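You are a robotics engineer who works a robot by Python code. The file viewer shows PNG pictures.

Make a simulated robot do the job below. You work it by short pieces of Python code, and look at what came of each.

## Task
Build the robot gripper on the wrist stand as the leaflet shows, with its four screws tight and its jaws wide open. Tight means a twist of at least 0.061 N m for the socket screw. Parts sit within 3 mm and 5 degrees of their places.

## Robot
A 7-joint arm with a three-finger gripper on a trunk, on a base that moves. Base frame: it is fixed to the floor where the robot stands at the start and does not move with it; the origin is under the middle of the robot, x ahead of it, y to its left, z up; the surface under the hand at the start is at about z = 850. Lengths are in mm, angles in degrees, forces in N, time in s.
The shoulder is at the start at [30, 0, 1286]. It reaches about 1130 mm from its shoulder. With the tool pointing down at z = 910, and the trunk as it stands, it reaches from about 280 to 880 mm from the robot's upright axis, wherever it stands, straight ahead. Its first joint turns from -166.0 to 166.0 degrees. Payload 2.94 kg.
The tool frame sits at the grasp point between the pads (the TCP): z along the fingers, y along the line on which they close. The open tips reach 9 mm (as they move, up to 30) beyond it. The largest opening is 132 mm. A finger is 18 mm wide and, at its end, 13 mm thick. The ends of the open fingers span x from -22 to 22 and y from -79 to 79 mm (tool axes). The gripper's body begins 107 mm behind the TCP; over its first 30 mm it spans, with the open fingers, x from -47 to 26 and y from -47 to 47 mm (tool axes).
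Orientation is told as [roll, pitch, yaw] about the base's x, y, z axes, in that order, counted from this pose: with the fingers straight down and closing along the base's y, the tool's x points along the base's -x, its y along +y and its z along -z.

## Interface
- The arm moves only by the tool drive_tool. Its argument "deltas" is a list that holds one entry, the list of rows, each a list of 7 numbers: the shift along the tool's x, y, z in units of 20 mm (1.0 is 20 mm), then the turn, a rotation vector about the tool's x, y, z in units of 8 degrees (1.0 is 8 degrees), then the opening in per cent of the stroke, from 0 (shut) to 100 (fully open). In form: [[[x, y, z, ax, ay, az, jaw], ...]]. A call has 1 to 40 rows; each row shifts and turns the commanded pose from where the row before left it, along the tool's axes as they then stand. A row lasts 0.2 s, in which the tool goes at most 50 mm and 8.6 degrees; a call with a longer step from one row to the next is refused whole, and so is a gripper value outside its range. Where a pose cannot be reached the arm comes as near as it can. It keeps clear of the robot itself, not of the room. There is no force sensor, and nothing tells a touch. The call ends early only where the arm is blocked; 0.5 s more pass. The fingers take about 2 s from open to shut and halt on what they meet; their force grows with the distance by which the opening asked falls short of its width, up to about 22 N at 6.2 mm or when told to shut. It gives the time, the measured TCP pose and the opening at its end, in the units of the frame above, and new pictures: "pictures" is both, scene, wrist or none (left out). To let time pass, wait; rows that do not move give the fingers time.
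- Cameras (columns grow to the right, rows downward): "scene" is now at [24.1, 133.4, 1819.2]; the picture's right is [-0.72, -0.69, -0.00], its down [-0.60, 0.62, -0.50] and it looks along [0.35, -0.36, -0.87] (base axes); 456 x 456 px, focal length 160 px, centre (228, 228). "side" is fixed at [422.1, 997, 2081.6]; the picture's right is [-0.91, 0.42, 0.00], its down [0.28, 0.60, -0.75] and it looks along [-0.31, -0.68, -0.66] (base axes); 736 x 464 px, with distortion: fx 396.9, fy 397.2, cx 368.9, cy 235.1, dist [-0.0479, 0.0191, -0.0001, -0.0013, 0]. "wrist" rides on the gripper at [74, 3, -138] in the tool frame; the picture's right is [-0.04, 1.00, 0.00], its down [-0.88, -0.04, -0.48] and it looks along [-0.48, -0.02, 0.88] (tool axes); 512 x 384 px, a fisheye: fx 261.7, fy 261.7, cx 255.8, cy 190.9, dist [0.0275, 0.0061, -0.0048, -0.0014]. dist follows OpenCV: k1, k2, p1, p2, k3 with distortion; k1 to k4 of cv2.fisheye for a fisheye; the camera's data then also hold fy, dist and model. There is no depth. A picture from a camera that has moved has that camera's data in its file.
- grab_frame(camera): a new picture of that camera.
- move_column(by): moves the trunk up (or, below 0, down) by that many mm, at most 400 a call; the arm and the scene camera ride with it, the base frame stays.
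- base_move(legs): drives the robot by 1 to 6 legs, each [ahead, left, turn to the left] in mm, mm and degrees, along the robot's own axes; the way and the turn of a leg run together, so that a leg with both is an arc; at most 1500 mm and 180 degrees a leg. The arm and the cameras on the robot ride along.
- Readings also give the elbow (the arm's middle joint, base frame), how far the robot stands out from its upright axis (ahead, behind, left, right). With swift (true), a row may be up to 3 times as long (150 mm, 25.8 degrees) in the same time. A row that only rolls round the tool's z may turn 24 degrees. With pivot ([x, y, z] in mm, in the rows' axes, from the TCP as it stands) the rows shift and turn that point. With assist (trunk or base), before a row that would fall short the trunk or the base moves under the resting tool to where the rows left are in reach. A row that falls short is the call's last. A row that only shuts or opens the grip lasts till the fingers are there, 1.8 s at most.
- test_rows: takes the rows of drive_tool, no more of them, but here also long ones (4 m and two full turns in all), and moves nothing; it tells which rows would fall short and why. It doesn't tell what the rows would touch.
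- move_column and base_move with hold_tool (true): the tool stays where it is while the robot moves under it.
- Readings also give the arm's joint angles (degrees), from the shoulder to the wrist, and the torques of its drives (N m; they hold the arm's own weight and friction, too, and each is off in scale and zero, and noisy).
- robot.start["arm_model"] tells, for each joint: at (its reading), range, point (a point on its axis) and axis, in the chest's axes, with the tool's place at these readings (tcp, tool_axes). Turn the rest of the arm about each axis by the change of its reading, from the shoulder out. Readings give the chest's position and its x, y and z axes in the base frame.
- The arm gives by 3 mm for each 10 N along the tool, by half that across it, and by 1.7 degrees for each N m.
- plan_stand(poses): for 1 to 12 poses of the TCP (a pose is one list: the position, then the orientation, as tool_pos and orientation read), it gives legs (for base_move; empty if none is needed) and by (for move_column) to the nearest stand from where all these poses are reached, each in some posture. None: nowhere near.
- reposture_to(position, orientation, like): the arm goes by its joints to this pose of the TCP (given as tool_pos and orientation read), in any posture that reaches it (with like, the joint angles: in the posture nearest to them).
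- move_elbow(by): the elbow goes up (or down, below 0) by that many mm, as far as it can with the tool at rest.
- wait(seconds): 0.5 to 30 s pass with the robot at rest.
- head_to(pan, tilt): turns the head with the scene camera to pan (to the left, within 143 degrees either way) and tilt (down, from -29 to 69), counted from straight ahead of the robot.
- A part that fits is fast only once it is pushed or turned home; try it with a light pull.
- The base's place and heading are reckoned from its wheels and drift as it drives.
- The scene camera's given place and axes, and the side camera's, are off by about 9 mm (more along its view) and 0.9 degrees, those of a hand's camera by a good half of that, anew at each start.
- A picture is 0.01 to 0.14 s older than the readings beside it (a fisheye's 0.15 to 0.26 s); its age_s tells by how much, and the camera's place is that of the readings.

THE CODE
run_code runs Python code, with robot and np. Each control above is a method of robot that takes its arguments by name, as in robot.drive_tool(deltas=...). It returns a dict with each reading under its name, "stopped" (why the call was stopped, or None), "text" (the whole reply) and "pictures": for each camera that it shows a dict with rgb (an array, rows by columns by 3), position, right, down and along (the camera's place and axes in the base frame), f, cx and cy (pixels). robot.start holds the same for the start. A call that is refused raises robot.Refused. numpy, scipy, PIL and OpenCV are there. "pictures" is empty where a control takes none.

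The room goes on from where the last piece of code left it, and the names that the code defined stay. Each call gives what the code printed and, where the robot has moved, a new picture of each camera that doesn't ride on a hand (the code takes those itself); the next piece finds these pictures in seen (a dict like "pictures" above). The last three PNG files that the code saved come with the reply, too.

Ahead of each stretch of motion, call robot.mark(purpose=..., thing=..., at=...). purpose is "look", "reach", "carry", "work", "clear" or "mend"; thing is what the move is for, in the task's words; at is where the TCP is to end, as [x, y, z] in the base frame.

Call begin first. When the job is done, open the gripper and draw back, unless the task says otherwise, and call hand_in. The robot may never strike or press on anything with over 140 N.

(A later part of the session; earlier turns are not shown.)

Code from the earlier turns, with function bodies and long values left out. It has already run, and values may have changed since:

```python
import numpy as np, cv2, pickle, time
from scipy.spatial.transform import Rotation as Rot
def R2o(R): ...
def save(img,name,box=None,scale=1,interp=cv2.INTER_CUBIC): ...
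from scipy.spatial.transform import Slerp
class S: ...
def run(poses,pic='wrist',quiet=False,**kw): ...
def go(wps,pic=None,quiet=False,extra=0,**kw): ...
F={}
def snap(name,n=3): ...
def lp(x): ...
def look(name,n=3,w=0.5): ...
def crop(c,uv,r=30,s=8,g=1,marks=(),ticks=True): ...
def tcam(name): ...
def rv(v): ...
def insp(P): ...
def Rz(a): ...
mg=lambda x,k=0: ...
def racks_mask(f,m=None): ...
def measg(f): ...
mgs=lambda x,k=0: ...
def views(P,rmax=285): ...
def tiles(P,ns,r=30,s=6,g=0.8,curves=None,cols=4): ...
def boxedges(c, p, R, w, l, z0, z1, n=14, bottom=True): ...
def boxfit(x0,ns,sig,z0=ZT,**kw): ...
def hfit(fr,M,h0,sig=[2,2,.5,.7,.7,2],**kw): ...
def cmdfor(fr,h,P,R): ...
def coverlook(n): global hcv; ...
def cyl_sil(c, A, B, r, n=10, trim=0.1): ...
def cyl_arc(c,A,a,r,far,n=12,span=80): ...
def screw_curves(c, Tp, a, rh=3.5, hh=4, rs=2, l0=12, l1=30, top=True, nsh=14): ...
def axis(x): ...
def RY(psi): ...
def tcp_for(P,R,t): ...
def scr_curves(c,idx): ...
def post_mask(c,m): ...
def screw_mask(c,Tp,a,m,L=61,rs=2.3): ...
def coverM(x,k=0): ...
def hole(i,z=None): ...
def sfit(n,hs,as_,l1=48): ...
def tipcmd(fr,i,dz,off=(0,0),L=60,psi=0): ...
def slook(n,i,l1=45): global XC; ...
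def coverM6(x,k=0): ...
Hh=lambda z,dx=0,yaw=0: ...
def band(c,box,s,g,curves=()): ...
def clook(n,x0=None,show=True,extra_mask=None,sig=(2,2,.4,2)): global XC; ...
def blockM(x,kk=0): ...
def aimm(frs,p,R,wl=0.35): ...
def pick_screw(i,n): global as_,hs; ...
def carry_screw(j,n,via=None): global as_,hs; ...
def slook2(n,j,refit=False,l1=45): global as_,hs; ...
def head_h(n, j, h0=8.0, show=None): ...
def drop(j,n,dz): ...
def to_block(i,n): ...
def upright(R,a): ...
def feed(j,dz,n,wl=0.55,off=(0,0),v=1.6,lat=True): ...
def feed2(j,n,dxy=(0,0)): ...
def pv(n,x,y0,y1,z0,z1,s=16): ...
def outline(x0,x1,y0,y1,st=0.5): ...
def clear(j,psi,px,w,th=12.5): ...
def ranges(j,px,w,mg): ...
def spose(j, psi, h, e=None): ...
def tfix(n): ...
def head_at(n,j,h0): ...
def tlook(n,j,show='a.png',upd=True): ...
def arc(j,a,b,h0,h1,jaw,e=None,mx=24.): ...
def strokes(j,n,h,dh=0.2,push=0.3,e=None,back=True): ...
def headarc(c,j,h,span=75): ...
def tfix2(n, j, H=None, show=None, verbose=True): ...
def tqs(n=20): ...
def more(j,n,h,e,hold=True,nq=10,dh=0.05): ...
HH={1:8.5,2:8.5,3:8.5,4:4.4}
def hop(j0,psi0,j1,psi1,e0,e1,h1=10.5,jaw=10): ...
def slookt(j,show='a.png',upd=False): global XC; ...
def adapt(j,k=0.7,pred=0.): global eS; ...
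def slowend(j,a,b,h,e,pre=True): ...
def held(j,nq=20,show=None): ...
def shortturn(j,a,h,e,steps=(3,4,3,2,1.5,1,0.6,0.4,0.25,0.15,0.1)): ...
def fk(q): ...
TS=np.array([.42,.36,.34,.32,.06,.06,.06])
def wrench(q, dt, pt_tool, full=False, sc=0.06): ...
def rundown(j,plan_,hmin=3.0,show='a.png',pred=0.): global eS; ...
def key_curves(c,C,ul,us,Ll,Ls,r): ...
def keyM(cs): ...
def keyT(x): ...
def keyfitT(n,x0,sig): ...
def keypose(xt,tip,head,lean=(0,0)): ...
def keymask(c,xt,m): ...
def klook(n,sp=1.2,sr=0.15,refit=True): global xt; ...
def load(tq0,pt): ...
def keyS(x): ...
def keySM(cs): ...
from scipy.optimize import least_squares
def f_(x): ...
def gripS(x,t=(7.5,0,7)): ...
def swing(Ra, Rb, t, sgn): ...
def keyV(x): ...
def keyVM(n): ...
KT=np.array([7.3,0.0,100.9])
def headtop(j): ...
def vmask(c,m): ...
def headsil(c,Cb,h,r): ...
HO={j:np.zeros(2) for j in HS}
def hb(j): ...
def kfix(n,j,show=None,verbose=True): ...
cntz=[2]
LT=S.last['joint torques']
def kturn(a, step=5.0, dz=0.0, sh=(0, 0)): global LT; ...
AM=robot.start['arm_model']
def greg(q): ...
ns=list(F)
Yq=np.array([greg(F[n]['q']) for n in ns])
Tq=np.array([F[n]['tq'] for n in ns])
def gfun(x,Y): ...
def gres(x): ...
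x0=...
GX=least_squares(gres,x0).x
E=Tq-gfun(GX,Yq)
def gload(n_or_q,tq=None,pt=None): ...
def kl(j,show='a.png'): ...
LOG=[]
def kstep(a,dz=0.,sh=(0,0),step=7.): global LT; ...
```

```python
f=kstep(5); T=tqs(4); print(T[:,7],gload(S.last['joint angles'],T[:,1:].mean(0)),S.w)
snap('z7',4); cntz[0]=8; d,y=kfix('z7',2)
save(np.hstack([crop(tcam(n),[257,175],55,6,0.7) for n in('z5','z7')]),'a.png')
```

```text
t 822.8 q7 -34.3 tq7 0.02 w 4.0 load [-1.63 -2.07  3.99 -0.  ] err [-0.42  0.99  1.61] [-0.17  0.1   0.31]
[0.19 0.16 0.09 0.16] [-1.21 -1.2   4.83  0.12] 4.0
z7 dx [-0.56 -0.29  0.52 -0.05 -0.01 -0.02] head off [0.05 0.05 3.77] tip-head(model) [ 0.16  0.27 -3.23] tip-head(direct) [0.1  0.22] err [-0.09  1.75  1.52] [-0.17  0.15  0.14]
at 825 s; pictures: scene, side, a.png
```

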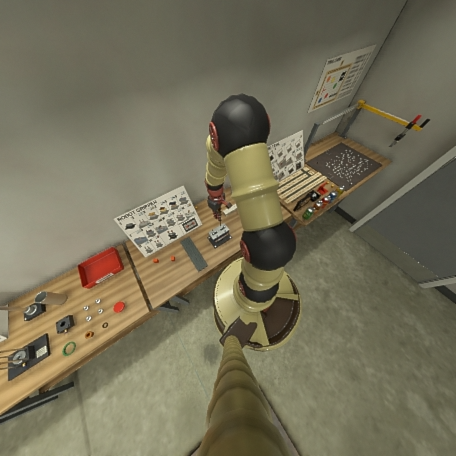

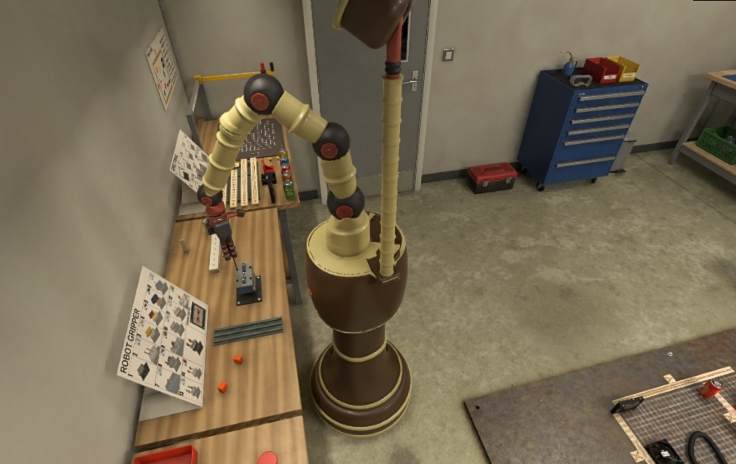

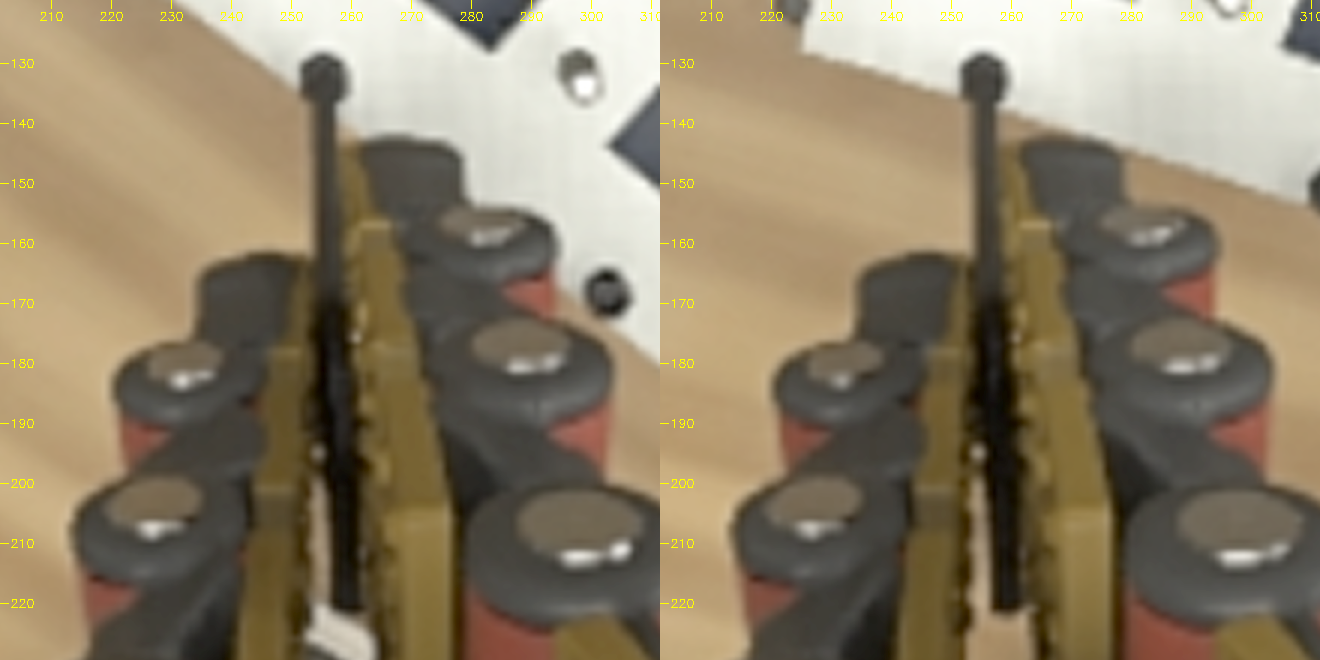

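```python
f=kstep(10,sh=(-0.2,-0.4)); T=tqs(4); print(T[:,7],gload(S.last['joint angles'],T[:,1:].mean(0)),S.w)
snap('z8',4); cntz[0]=9; d,y=kfix('z8',2)
save(np.hstack([crop(tcam(n),[257,175],55,6,0.7) for n in('z5','z8')]),'a.png')
```

```text
t 825.8 q7 -24.9 tq7 0.18 w 4.0 load [-0.61  0.6   5.78  0.16] err [0.4  1.76 0.1 ] [-0.13  0.06  0.41]
[0.13 0.1  0.08 0.12] [-0.45 -0.1   4.79  0.11] 4.0
z8 dx [-0.84  0.12  0.56  0.08  0.03 -0.02] head off [ 0.21 -0.08  3.83] tip-head(model) [ 0.21 -0.1  -3.16] tip-head(direct) [ 0.01 -0.01] err [0.04 1.64 1.61] [-0.1   0.07  0.09]
at 828 s; pictures: scene, side, a.png
```

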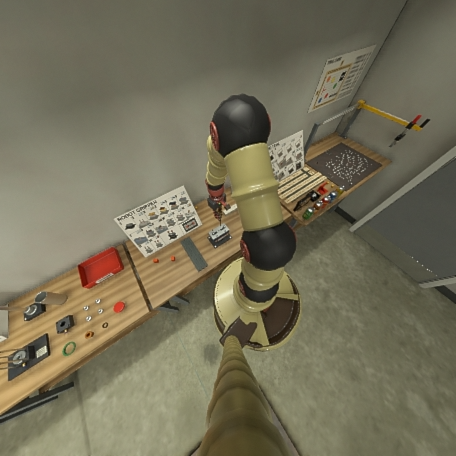

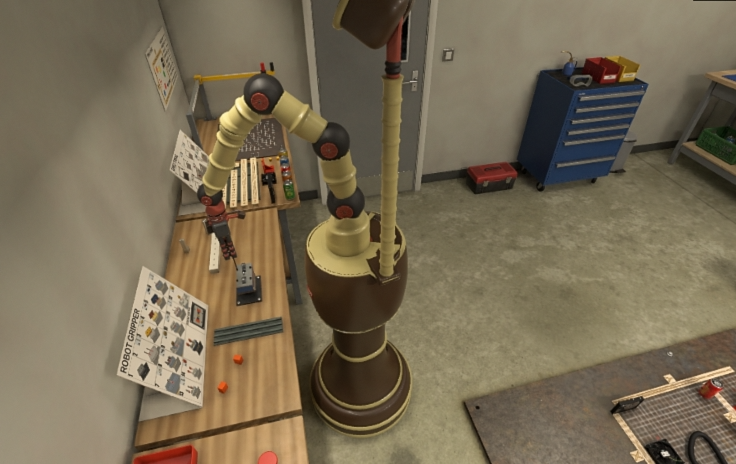

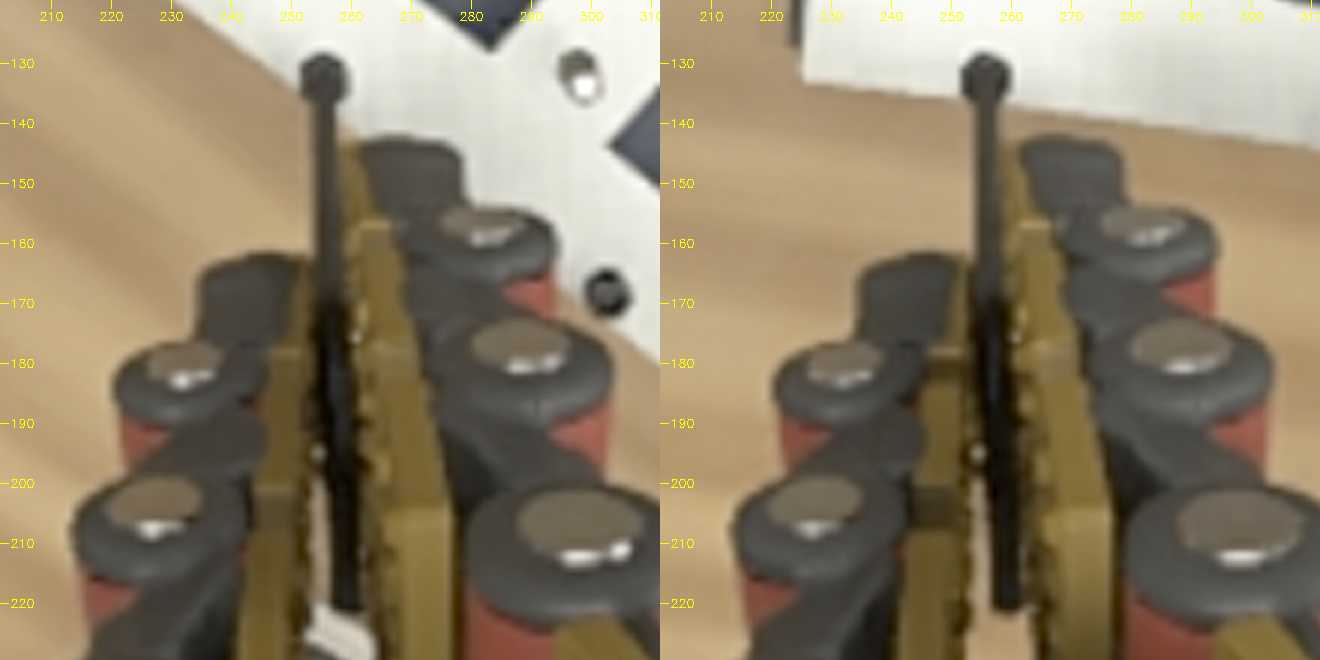

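```python
HO[2]=np.array([0.15,0.0]); eK=np.array([0.0,1.1,-0.3]); rK=np.array([-0.08,-0.08,0.08])
def knext(j,psi,h=2.0,back=3):
    tip=S.p+S.R@KT; Rb=S.R@Rz(-back)
    robot.mark(purpose='carry',thing='hex key',at=list(tcp_for(headtop(j),RY(psi),KT)))
    R=rv(-rK)@RY(psi); tg=hb(j)+[0,0,HH[j]]-eK
    sl=Slerp([0,1],Rot.from_matrix([Rb,R])); 
    ps=[(tip+[0,0,0.8]-Rb@KT,Rb,0),(tip+[0,0,3]-Rb@KT,Rb,0),(tip+[0,0,7]-Rb@KT,Rb,0)]
    a=tip+[0,0,7]; b=tg+[0,0,h]; n=max(10,int(np.degrees(Rot.from_matrix(Rb.T@R).magnitude())/7.5)+3)
    for i in range(1,n+1):
        t=i/n; s=np.clip((t-0.08)/0.78,0,1); s=s*s*(3-2*s); q=a+(b-a)*s; q[2]=a[2]+(b[2]-a[2])*t+20*min(1,np.sin(np.pi*t)*1.25)
        Rt=sl(min(1,i/(n-2))).as_matrix(); ps.append((q-Rt@KT,Rt,0))
    return ps
ps=knext(3,90)
for p,R,j in ps: print(insp(p+R@KT+eK),R2o(R)[2].round(1))
run(ps,pic=None); LT=S.last['joint torques']; n,d,y,f=kl(3)
```

```text
[ 25.58 -30.38  46.83] 1.7
[ 25.58 -30.38  49.03] 1.7
[ 25.58 -30.38  53.03] 1.7
[ 25.58 -30.38  59.  ] 8.7
[ 24.31 -28.86  64.62] 15.6
[ 20.63 -24.49  69.57] 22.6
[ 15.13 -17.95  72.99] 29.6
[ 8.4  -9.95 72.98] 36.6
[ 1.02 -1.17 72.97] 43.6
[-6.43  7.68 72.96] 50.6
[-13.35  15.91  72.95] 57.5
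[-19.17  22.83  72.94] 64.5
[-23.3   27.74  69.51] 71.5
[-25.15  29.94  64.54] 78.5
[-25.2   30.    58.89] 78.5
[-25.2  30.   52.9] 78.5
t 832.0 pos [393.8, -126.8, 1057.0] ori [0.0, -0.1, 78.4] w 4.0 err [-0.   0.8  1.3] [ 0.02 -0.1  -0.09] 
  q [19.4, 0.4, 33.5, 119.8, 0.4, 26.2, -98.2] tq [-0.13, -17.81, -16.67, -7.87, -0.25, -0.07, 0.12] chest z 1291.1
z9 dx [ 0.23 -0.39 -0.18 -0.02  0.    0.01] head off [-0.02  0.12  3.78] tip-head(model) [-0.4   0.2   2.96] tip-head(direct) [-0.38  0.07] err [-0.48  1.22  0.66] [ 0.04 -0.06 -0.14]
   load [0.17 0.95 0.21 0.03] q7 -98.1 tq7 0.12 0.02 w 4.0
at 833 s; pictures: scene, side, a.png
```

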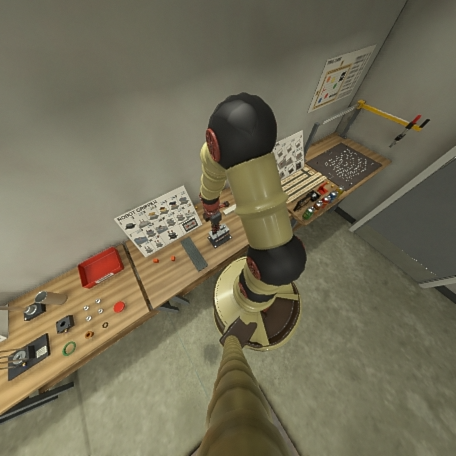

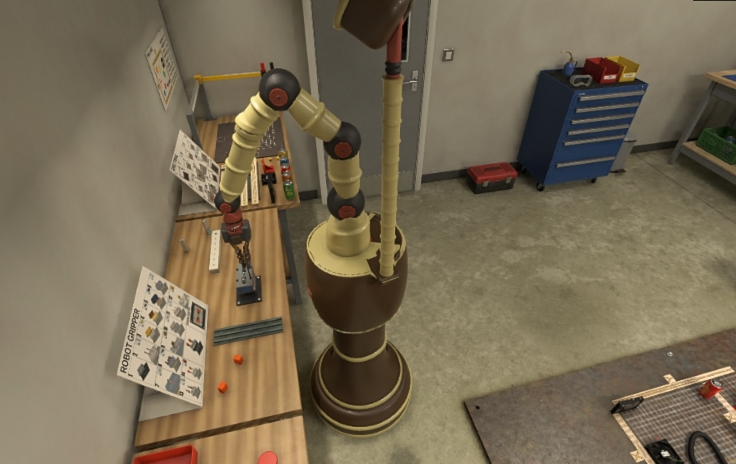

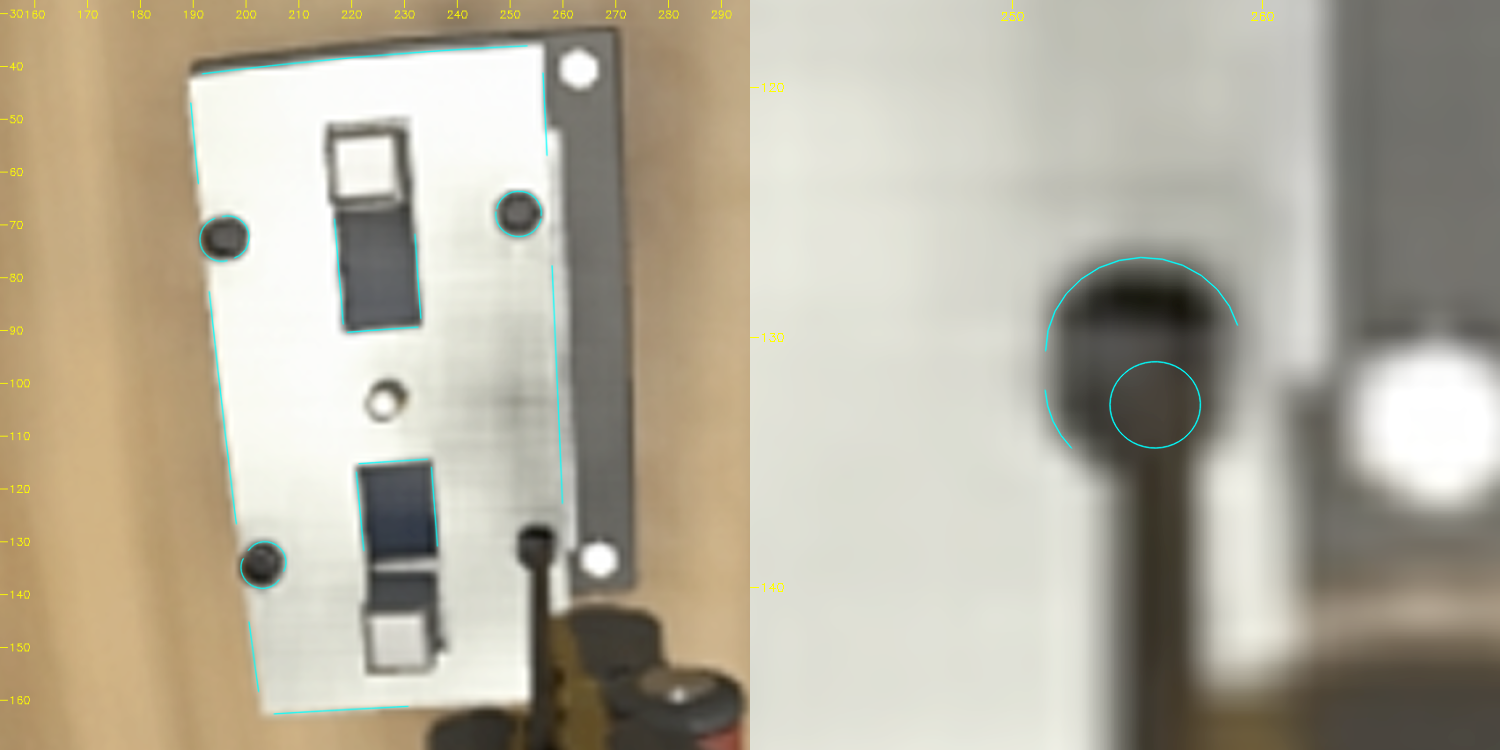

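```python
robot.mark(purpose='work',thing='socket screw',at=list(S.p-[0,0,6]))
go([(S.p+[0.35,-0.1,-2],None,None),(S.p+[0.35,-0.1,-5.0],None,None)],v=1.2,acc=1.2,blend=0.5); LT=S.last['joint torques']
n,d,y,f=kl(3)
```

```text
t 833.8 pos [395.3, -126.9, 1052.3] ori [0.2, -0.2, 78.4] w 4.0 err [1.1 0.8 1.6] [ 0.16  0.08 -0.09] 
  q [19.5, 1.0, 33.7, 119.4, 0.4, 25.9, -98.3] tq [0.29, -17.45, -16.01, -8.18, -0.17, -0.32, -0.03] chest z 1291.2
z10 dx [-0.55 -0.41  0.19 -0.02  0.    0.02] head off [ 0.19 -0.13  3.81] tip-head(model) [ 0.16 -0.2  -0.79] tip-head(direct) [-0.03 -0.07] err [0.1  0.91 1.91] [ 0.05  0.15 -0.14]
   load [-0.79  0.88  3.48  0.02] q7 -98.1 tq7 -0.03 0.06 w 4.0
at 834 s; pictures: scene, side, a.png
```

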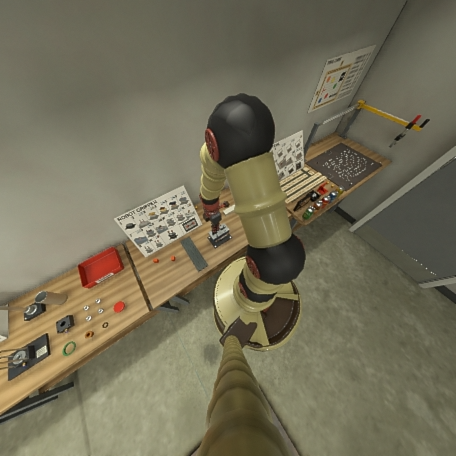

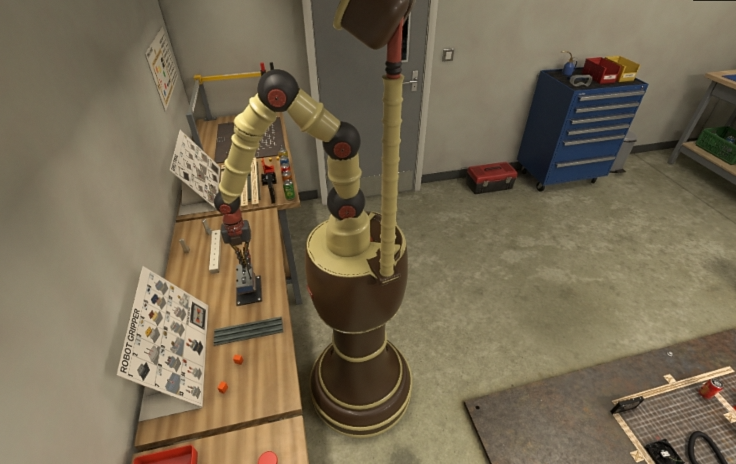

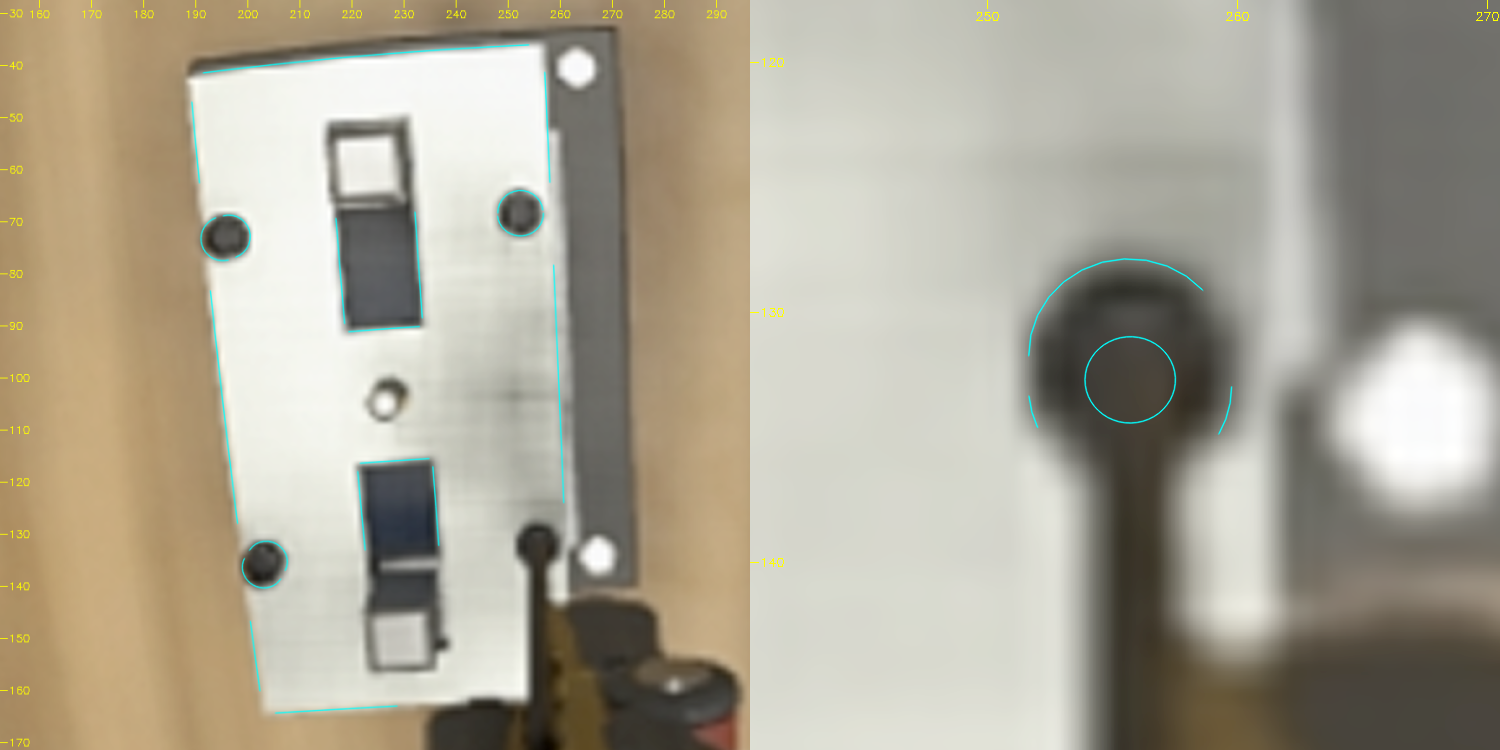

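```python
f=kstep(40,dz=-1.7,step=5); n,d,y,f=kl(3)
```

```text
t 836.3 q7 -58.5 tq7 -0.16 w 4.0 load [ 0.34 -1.11  0.22 -0.15] err [0.46 2.04 0.71] [0.15 0.11 0.11]
z11 dx [ 0.42 -0.58  0.43 -0.06 -0.01  0.02] head off [ 0.06 -0.09  3.87] tip-head(model) [ 0.17  0.07 -3.32] tip-head(direct) [0.11 0.16] err [-0.06  1.23  1.07] [0.03 0.08 0.1 ]
   load [ 0.48 -0.95  0.57 -0.07] q7 -58.5 tq7 -0.16 -0.02 w 4.0
at 837 s; pictures: scene, side, a.png
```

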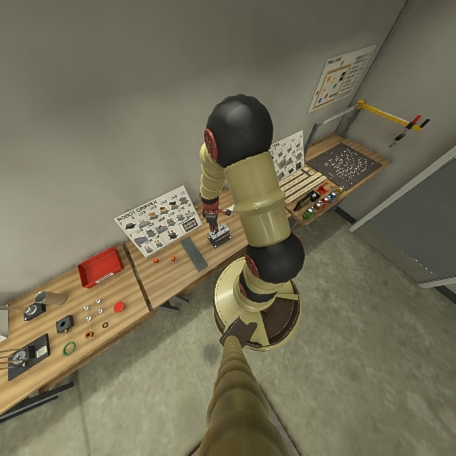

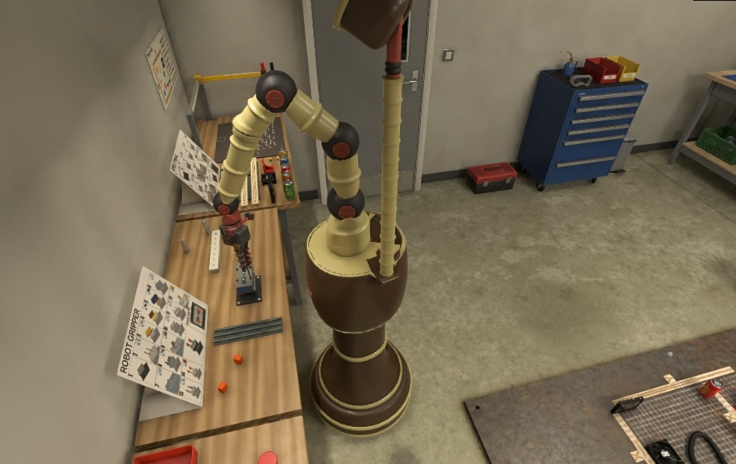

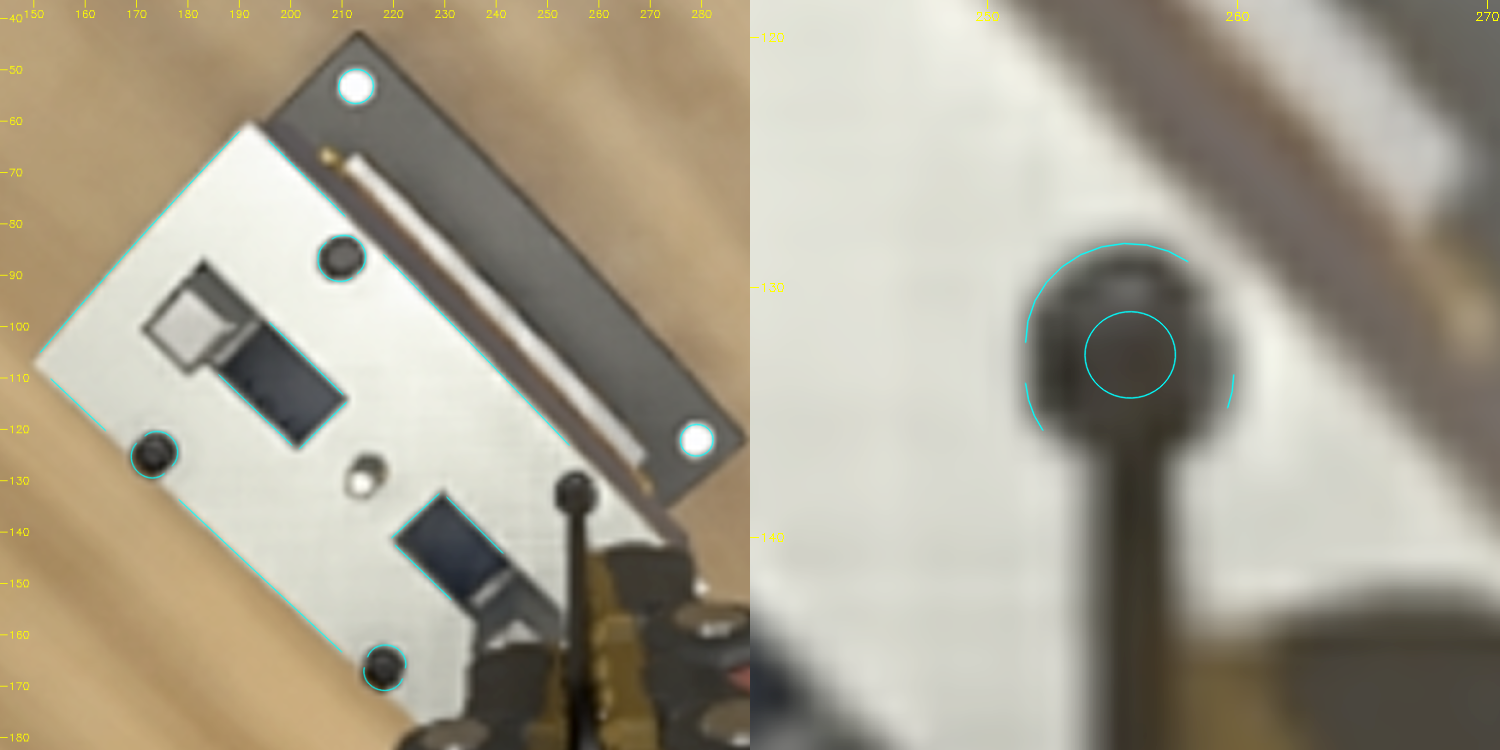

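```python
def ktight(j,first=-1.2,nmax=8,a=18):
    for i in range(nmax):
        f=kstep(a,dz=first if i==0 else -0.04); t=[LT[6]]
        if t[0]>0.03:
            t+=list(tqs(2)[:,7])
            if np.mean(t)>0.06: t+=list(tqs(2)[:,7])
            print('    samples',t,np.mean(t).round(3))
            if np.mean(t)>0.085 and len(t)>3: break
        if S.w>4.5 or np.linalg.norm(f[:2])>4.5 or S.last['joint angles'][6]>145: break
    n='z%d'%cntz[0]; cntz[0]+=1; look(n,4); return kfix(n,j,'a.png')
ktight(3)
```

```text
t 837.9 q7 -40.7 tq7 0.13 w 4.0 load [0.58 0.26 5.53 0.12] err [0.44 1.23 1.22] [-0.04 -0.17  0.11]
    samples [0.13, np.float64(0.1), np.float64(0.23), np.float64(0.14), np.float64(0.01)] 0.122
z12 dx [-0.62  0.05  0.77  0.    0.03 -0.02] head off [ 0.35 -0.33  3.82] tip-head(model) [ 0.44 -0.28 -3.74] tip-head(direct) [0.08 0.06] err [-0.02  0.8   1.87] [ 0.06 -0.06 -0.1 ]
at 840 s; pictures: scene, side, a.png
```

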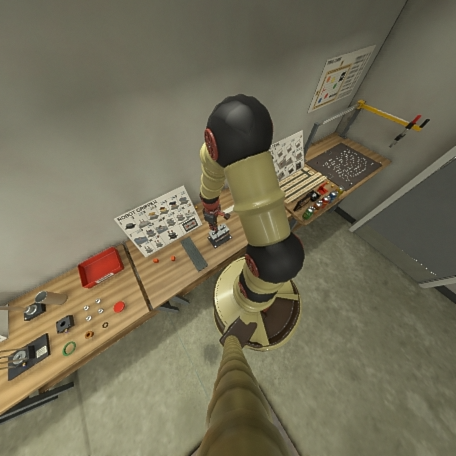

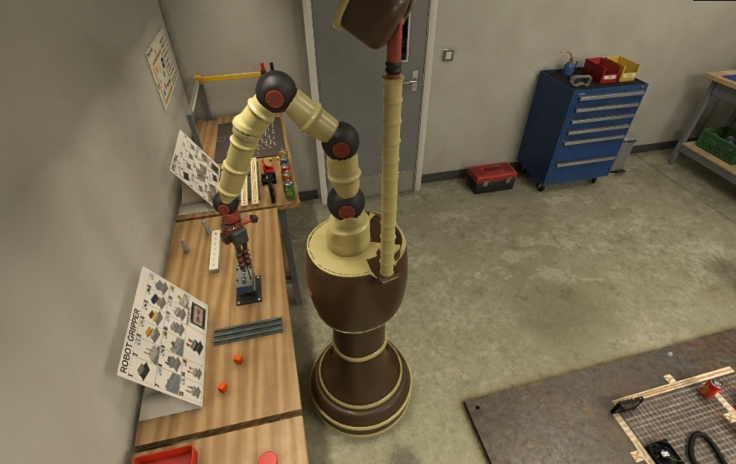

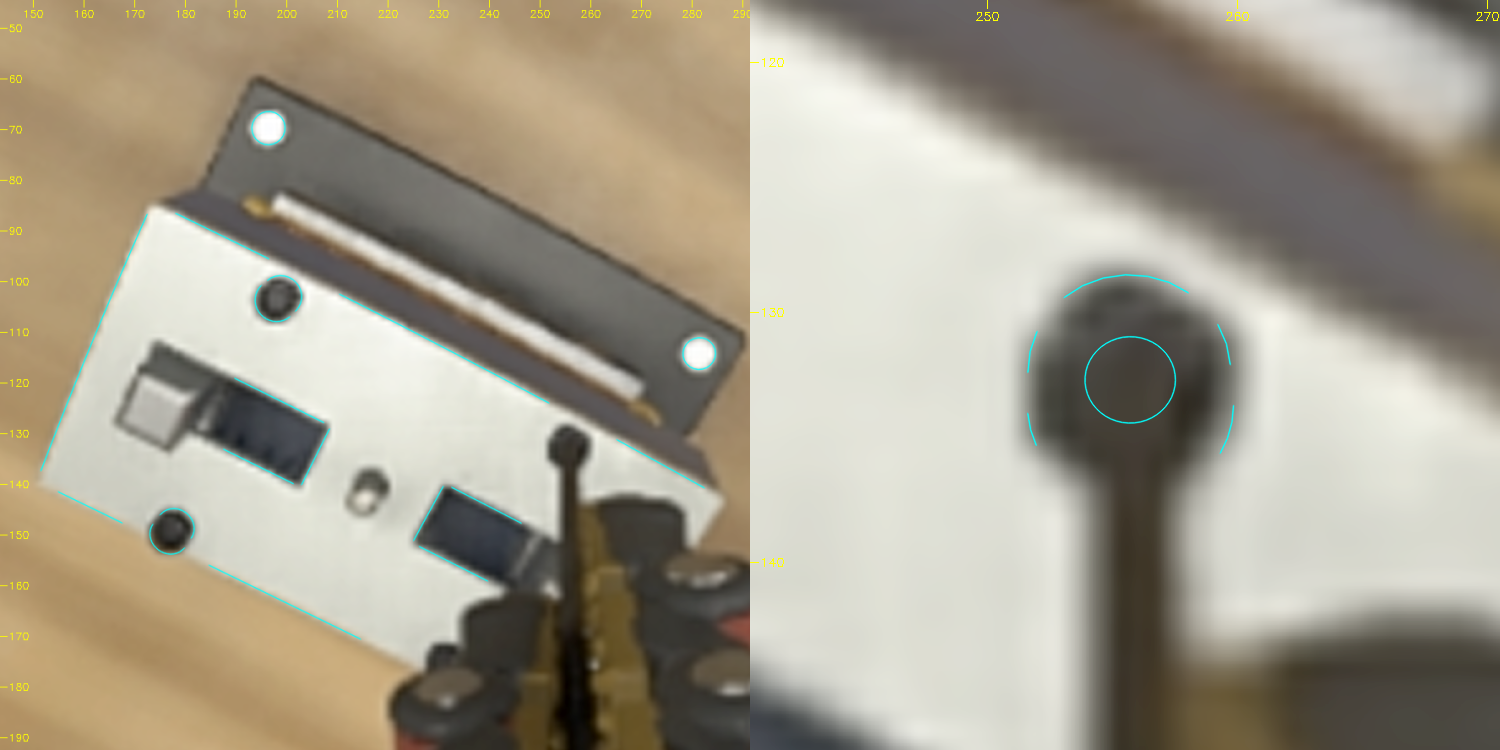

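```python
f=kstep(8); t=[LT[6]]+list(tqs(3)[:,7]); print(t,np.mean(t))
if np.mean(t)>0.07:
    eK=np.array([-0.1,1.0,0.3]); rK=np.array([0.0,-0.05,0.0])
    ps=knext(1,90); run(ps,pic=None); LT=S.last['joint torques']; n,d,y,f=kl(1)
```

```text
t 841.2 q7 -32.6 tq7 0.12 w 4.0 load [-0.2   0.51  6.31  0.09] err [-0.35  1.71  1.72] [-0.25 -0.22  0.41]
[0.12, np.float64(0.27), np.float64(0.23), np.float64(0.08)] 0.175
t 846.0 pos [443.7, -137.0, 1054.0] ori [0.3, 0.0, 78.5] w 4.0 err [ 0.4  0.4 -1. ] [ 0.06  0.24 -0.07] 
  q [18.5, 5.7, 32.5, 112.5, 0.1, 29.4, -97.1] tq [-0.08, -21.2, -17.98, -8.7, -0.15, -0.06, 0.15] chest z 1290.6
z13 dx [-0.11 -0.2   0.35 -0.01  0.   -0.06] head off [ 0.21 -0.24  3.76] tip-head(model) [-0.16 -0.55  1.24] tip-head(direct) [-0.37 -0.31] err [ 0.07  0.43 -0.46] [ 0.01  0.18 -0.18]
   load [-0.    0.43 -0.09  0.04] q7 -97.0 tq7 0.15 -0.06 w 4.0
at 846 s; pictures: scene, side, a.png
```

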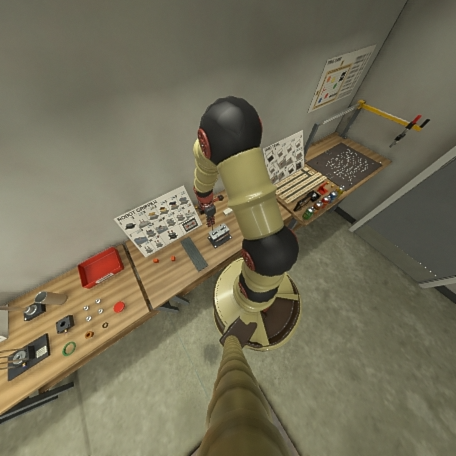

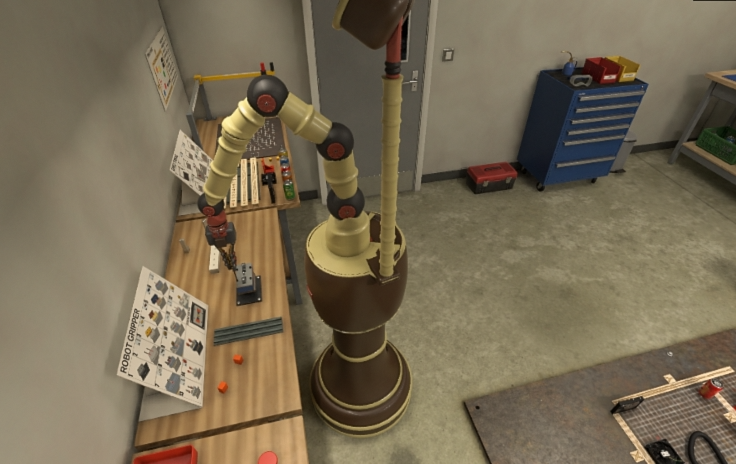

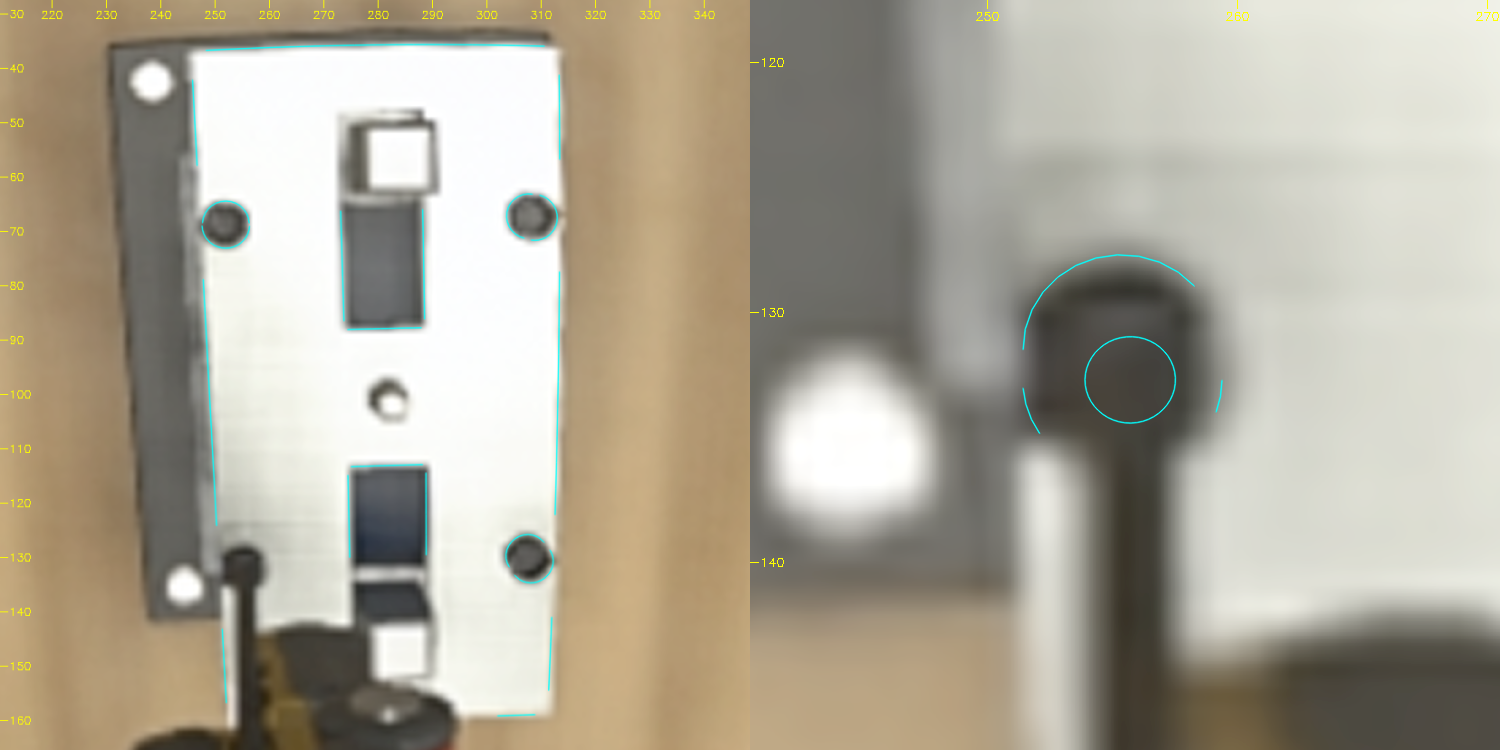

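```python
robot.mark(purpose='work',thing='socket screw',at=list(S.p-[0,0,5]))
go([(S.p+[0.3,0.2,-0.8],None,None),(S.p+[0.3,0.2,-3.8],None,None)],v=1.0,acc=1.0,blend=0.3); LT=S.last['joint torques']
n,d,y,f=kl(1)
if np.linalg.norm(d[:2]-y[:2])<0.45:
    f=kstep(40,dz=-1.7,step=5); n,d,y,f=kl(1)
```

```text
t 847.3 pos [443.7, -136.1, 1053.3] ori [0.2, 0.0, 78.5] w 4.0 err [0.1 1.1 2.1] [ 0.04  0.15 -0.07] 
  q [18.3, 6.0, 32.6, 112.3, 0.1, 29.2, -97.0] tq [-0.28, -19.0, -16.22, -8.92, -0.18, -0.24, -0.09] chest z 1290.7
z14 dx [ 0.32 -0.26  0.16  0.   -0.01 -0.07] head off [ 0.42 -0.26  3.87] tip-head(model) [ 1.13  0.4  -0.04] tip-head(direct) [0.71 0.66] err [1.06 1.13 2.06] [ 0.04  0.17 -0.2 ]
   load [-0.62  0.16  3.53 -0.05] q7 -96.8 tq7 -0.09 0.01 w 4.0
at 848 s; pictures: scene, side, a.png
```

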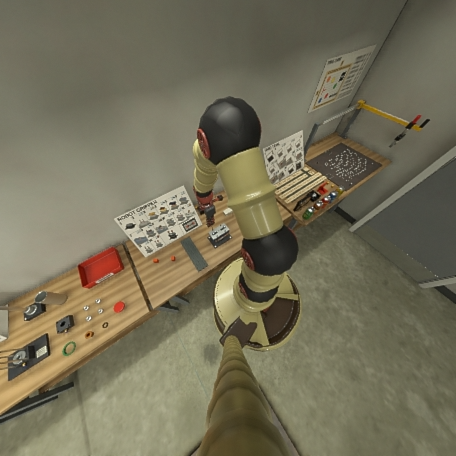

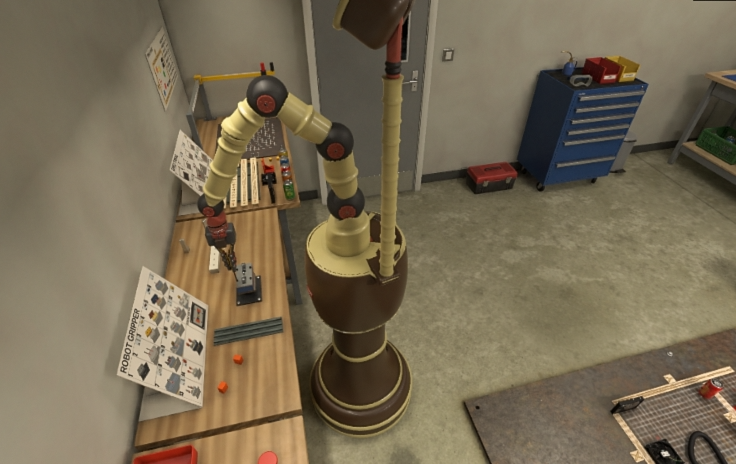

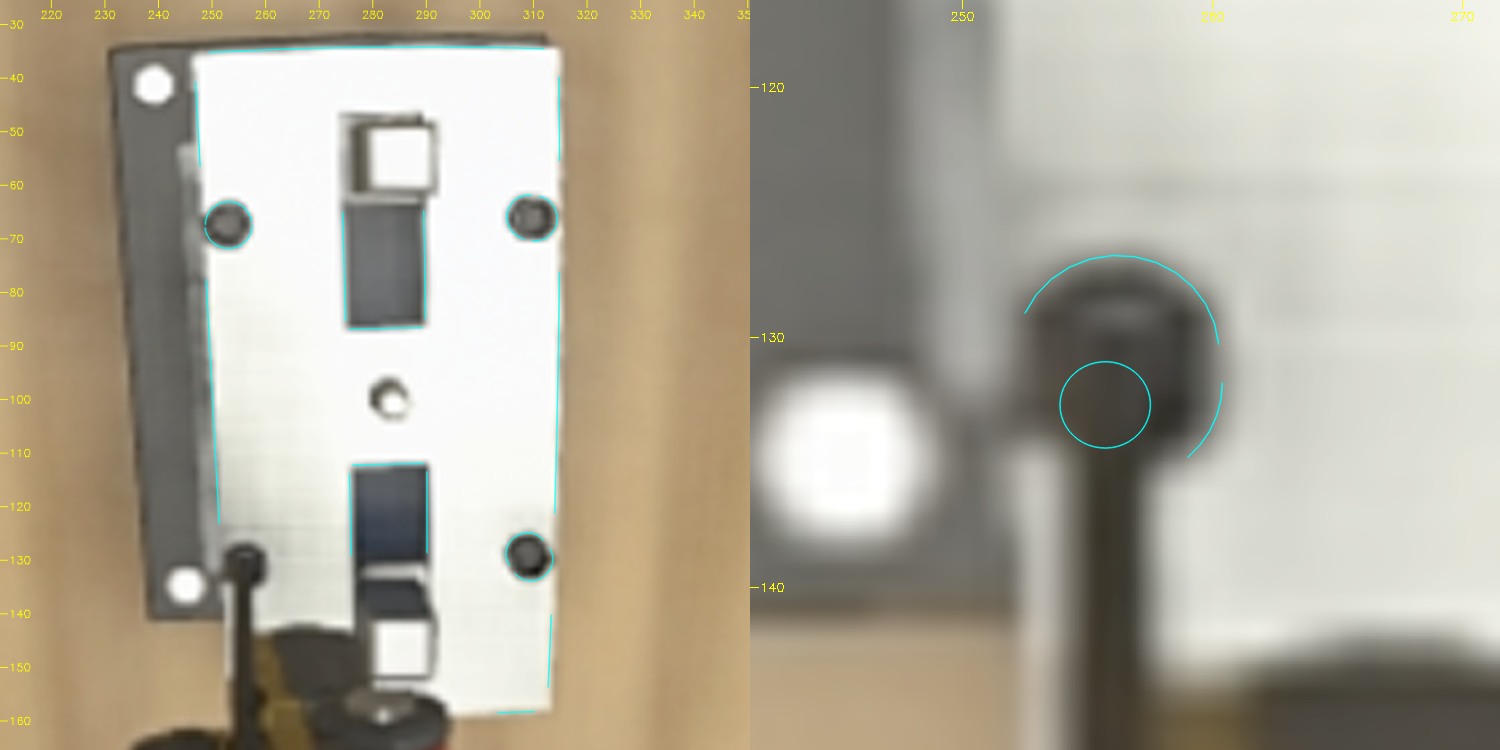

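```python
f=kstep(12,dz=0.2,sh=(-0.9,-0.8),step=3); n,d,y,f=kl(1)
if np.linalg.norm(d[:2]-y[:2])<0.45 and d[2]>-2:
    f=kstep(35,dz=-1.7,step=5); n,d,y,f=kl(1)
```

```text
t 849.0 q7 -86.4 tq7 0.04 w 4.0 load [-0.22  0.88  5.73  0.06] err [0.08 2.34 1.01] [ 0.42 -0.34  0.13]
z15 dx [-0.22 -1.35 -0.02 -0.02  0.   -0.03] head off [ 0.29 -0.32  3.82] tip-head(model) [ 1.07  0.14 -0.33] tip-head(direct) [0.78 0.46] err [1.03 1.15 1.62] [ 0.34 -0.31 -0.06]
   load [-0.33  0.68  6.31  0.05] q7 -86.3 tq7 0.04 0.03 w 4.0
at 849 s; pictures: scene, side, a.png
```

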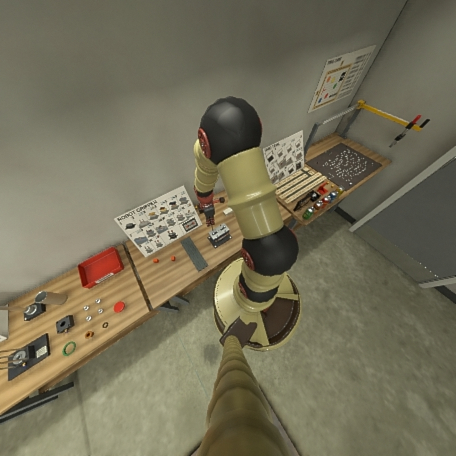

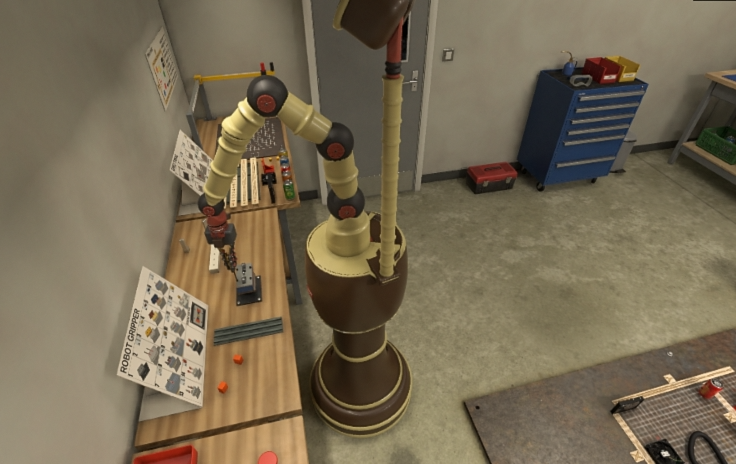

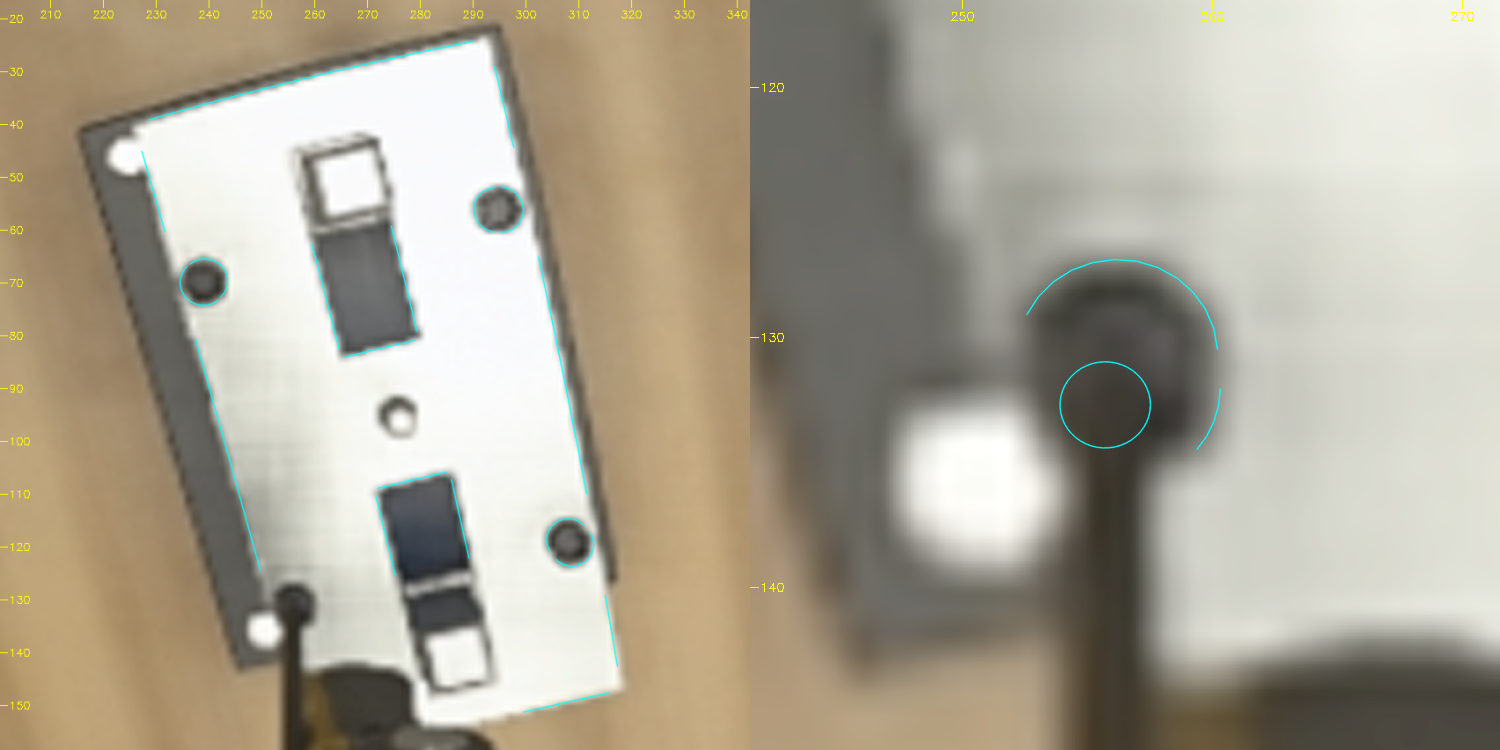

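```python
go([(S.p+[0,0.1,2.2],None,None)],v=1.2,acc=1.2); LT=S.last['joint torques']; n,d,y,f=kl(1)
```

```text
t 850.3 pos [444.2, -137.0, 1052.6] ori [0.0, -0.3, 66.5] w 4.0 err [ 0.1  1.3 -1. ] [ 0.28 -0.17 -0.07] 
  q [18.7, 5.7, 32.7, 112.5, 0.8, 28.9, -86.1] tq [-0.44, -19.9, -17.34, -9.61, -0.1, 0.03, 0.01] chest z 1290.9
z16 dx [-0.17 -0.47  0.54 -0.01  0.01 -0.04] head off [ 0.36 -0.06  3.8 ] tip-head(model) [-0.66 -0.07 -0.2 ] tip-head(direct) [-1.02 -0.01] err [-0.33  0.94 -0.47] [ 0.27 -0.1  -0.05]
   load [-0.21 -0.17  0.6  -0.  ] q7 -86.1 tq7 0.01 0.04 w 4.0
at 851 s; pictures: scene, side, a.png
```

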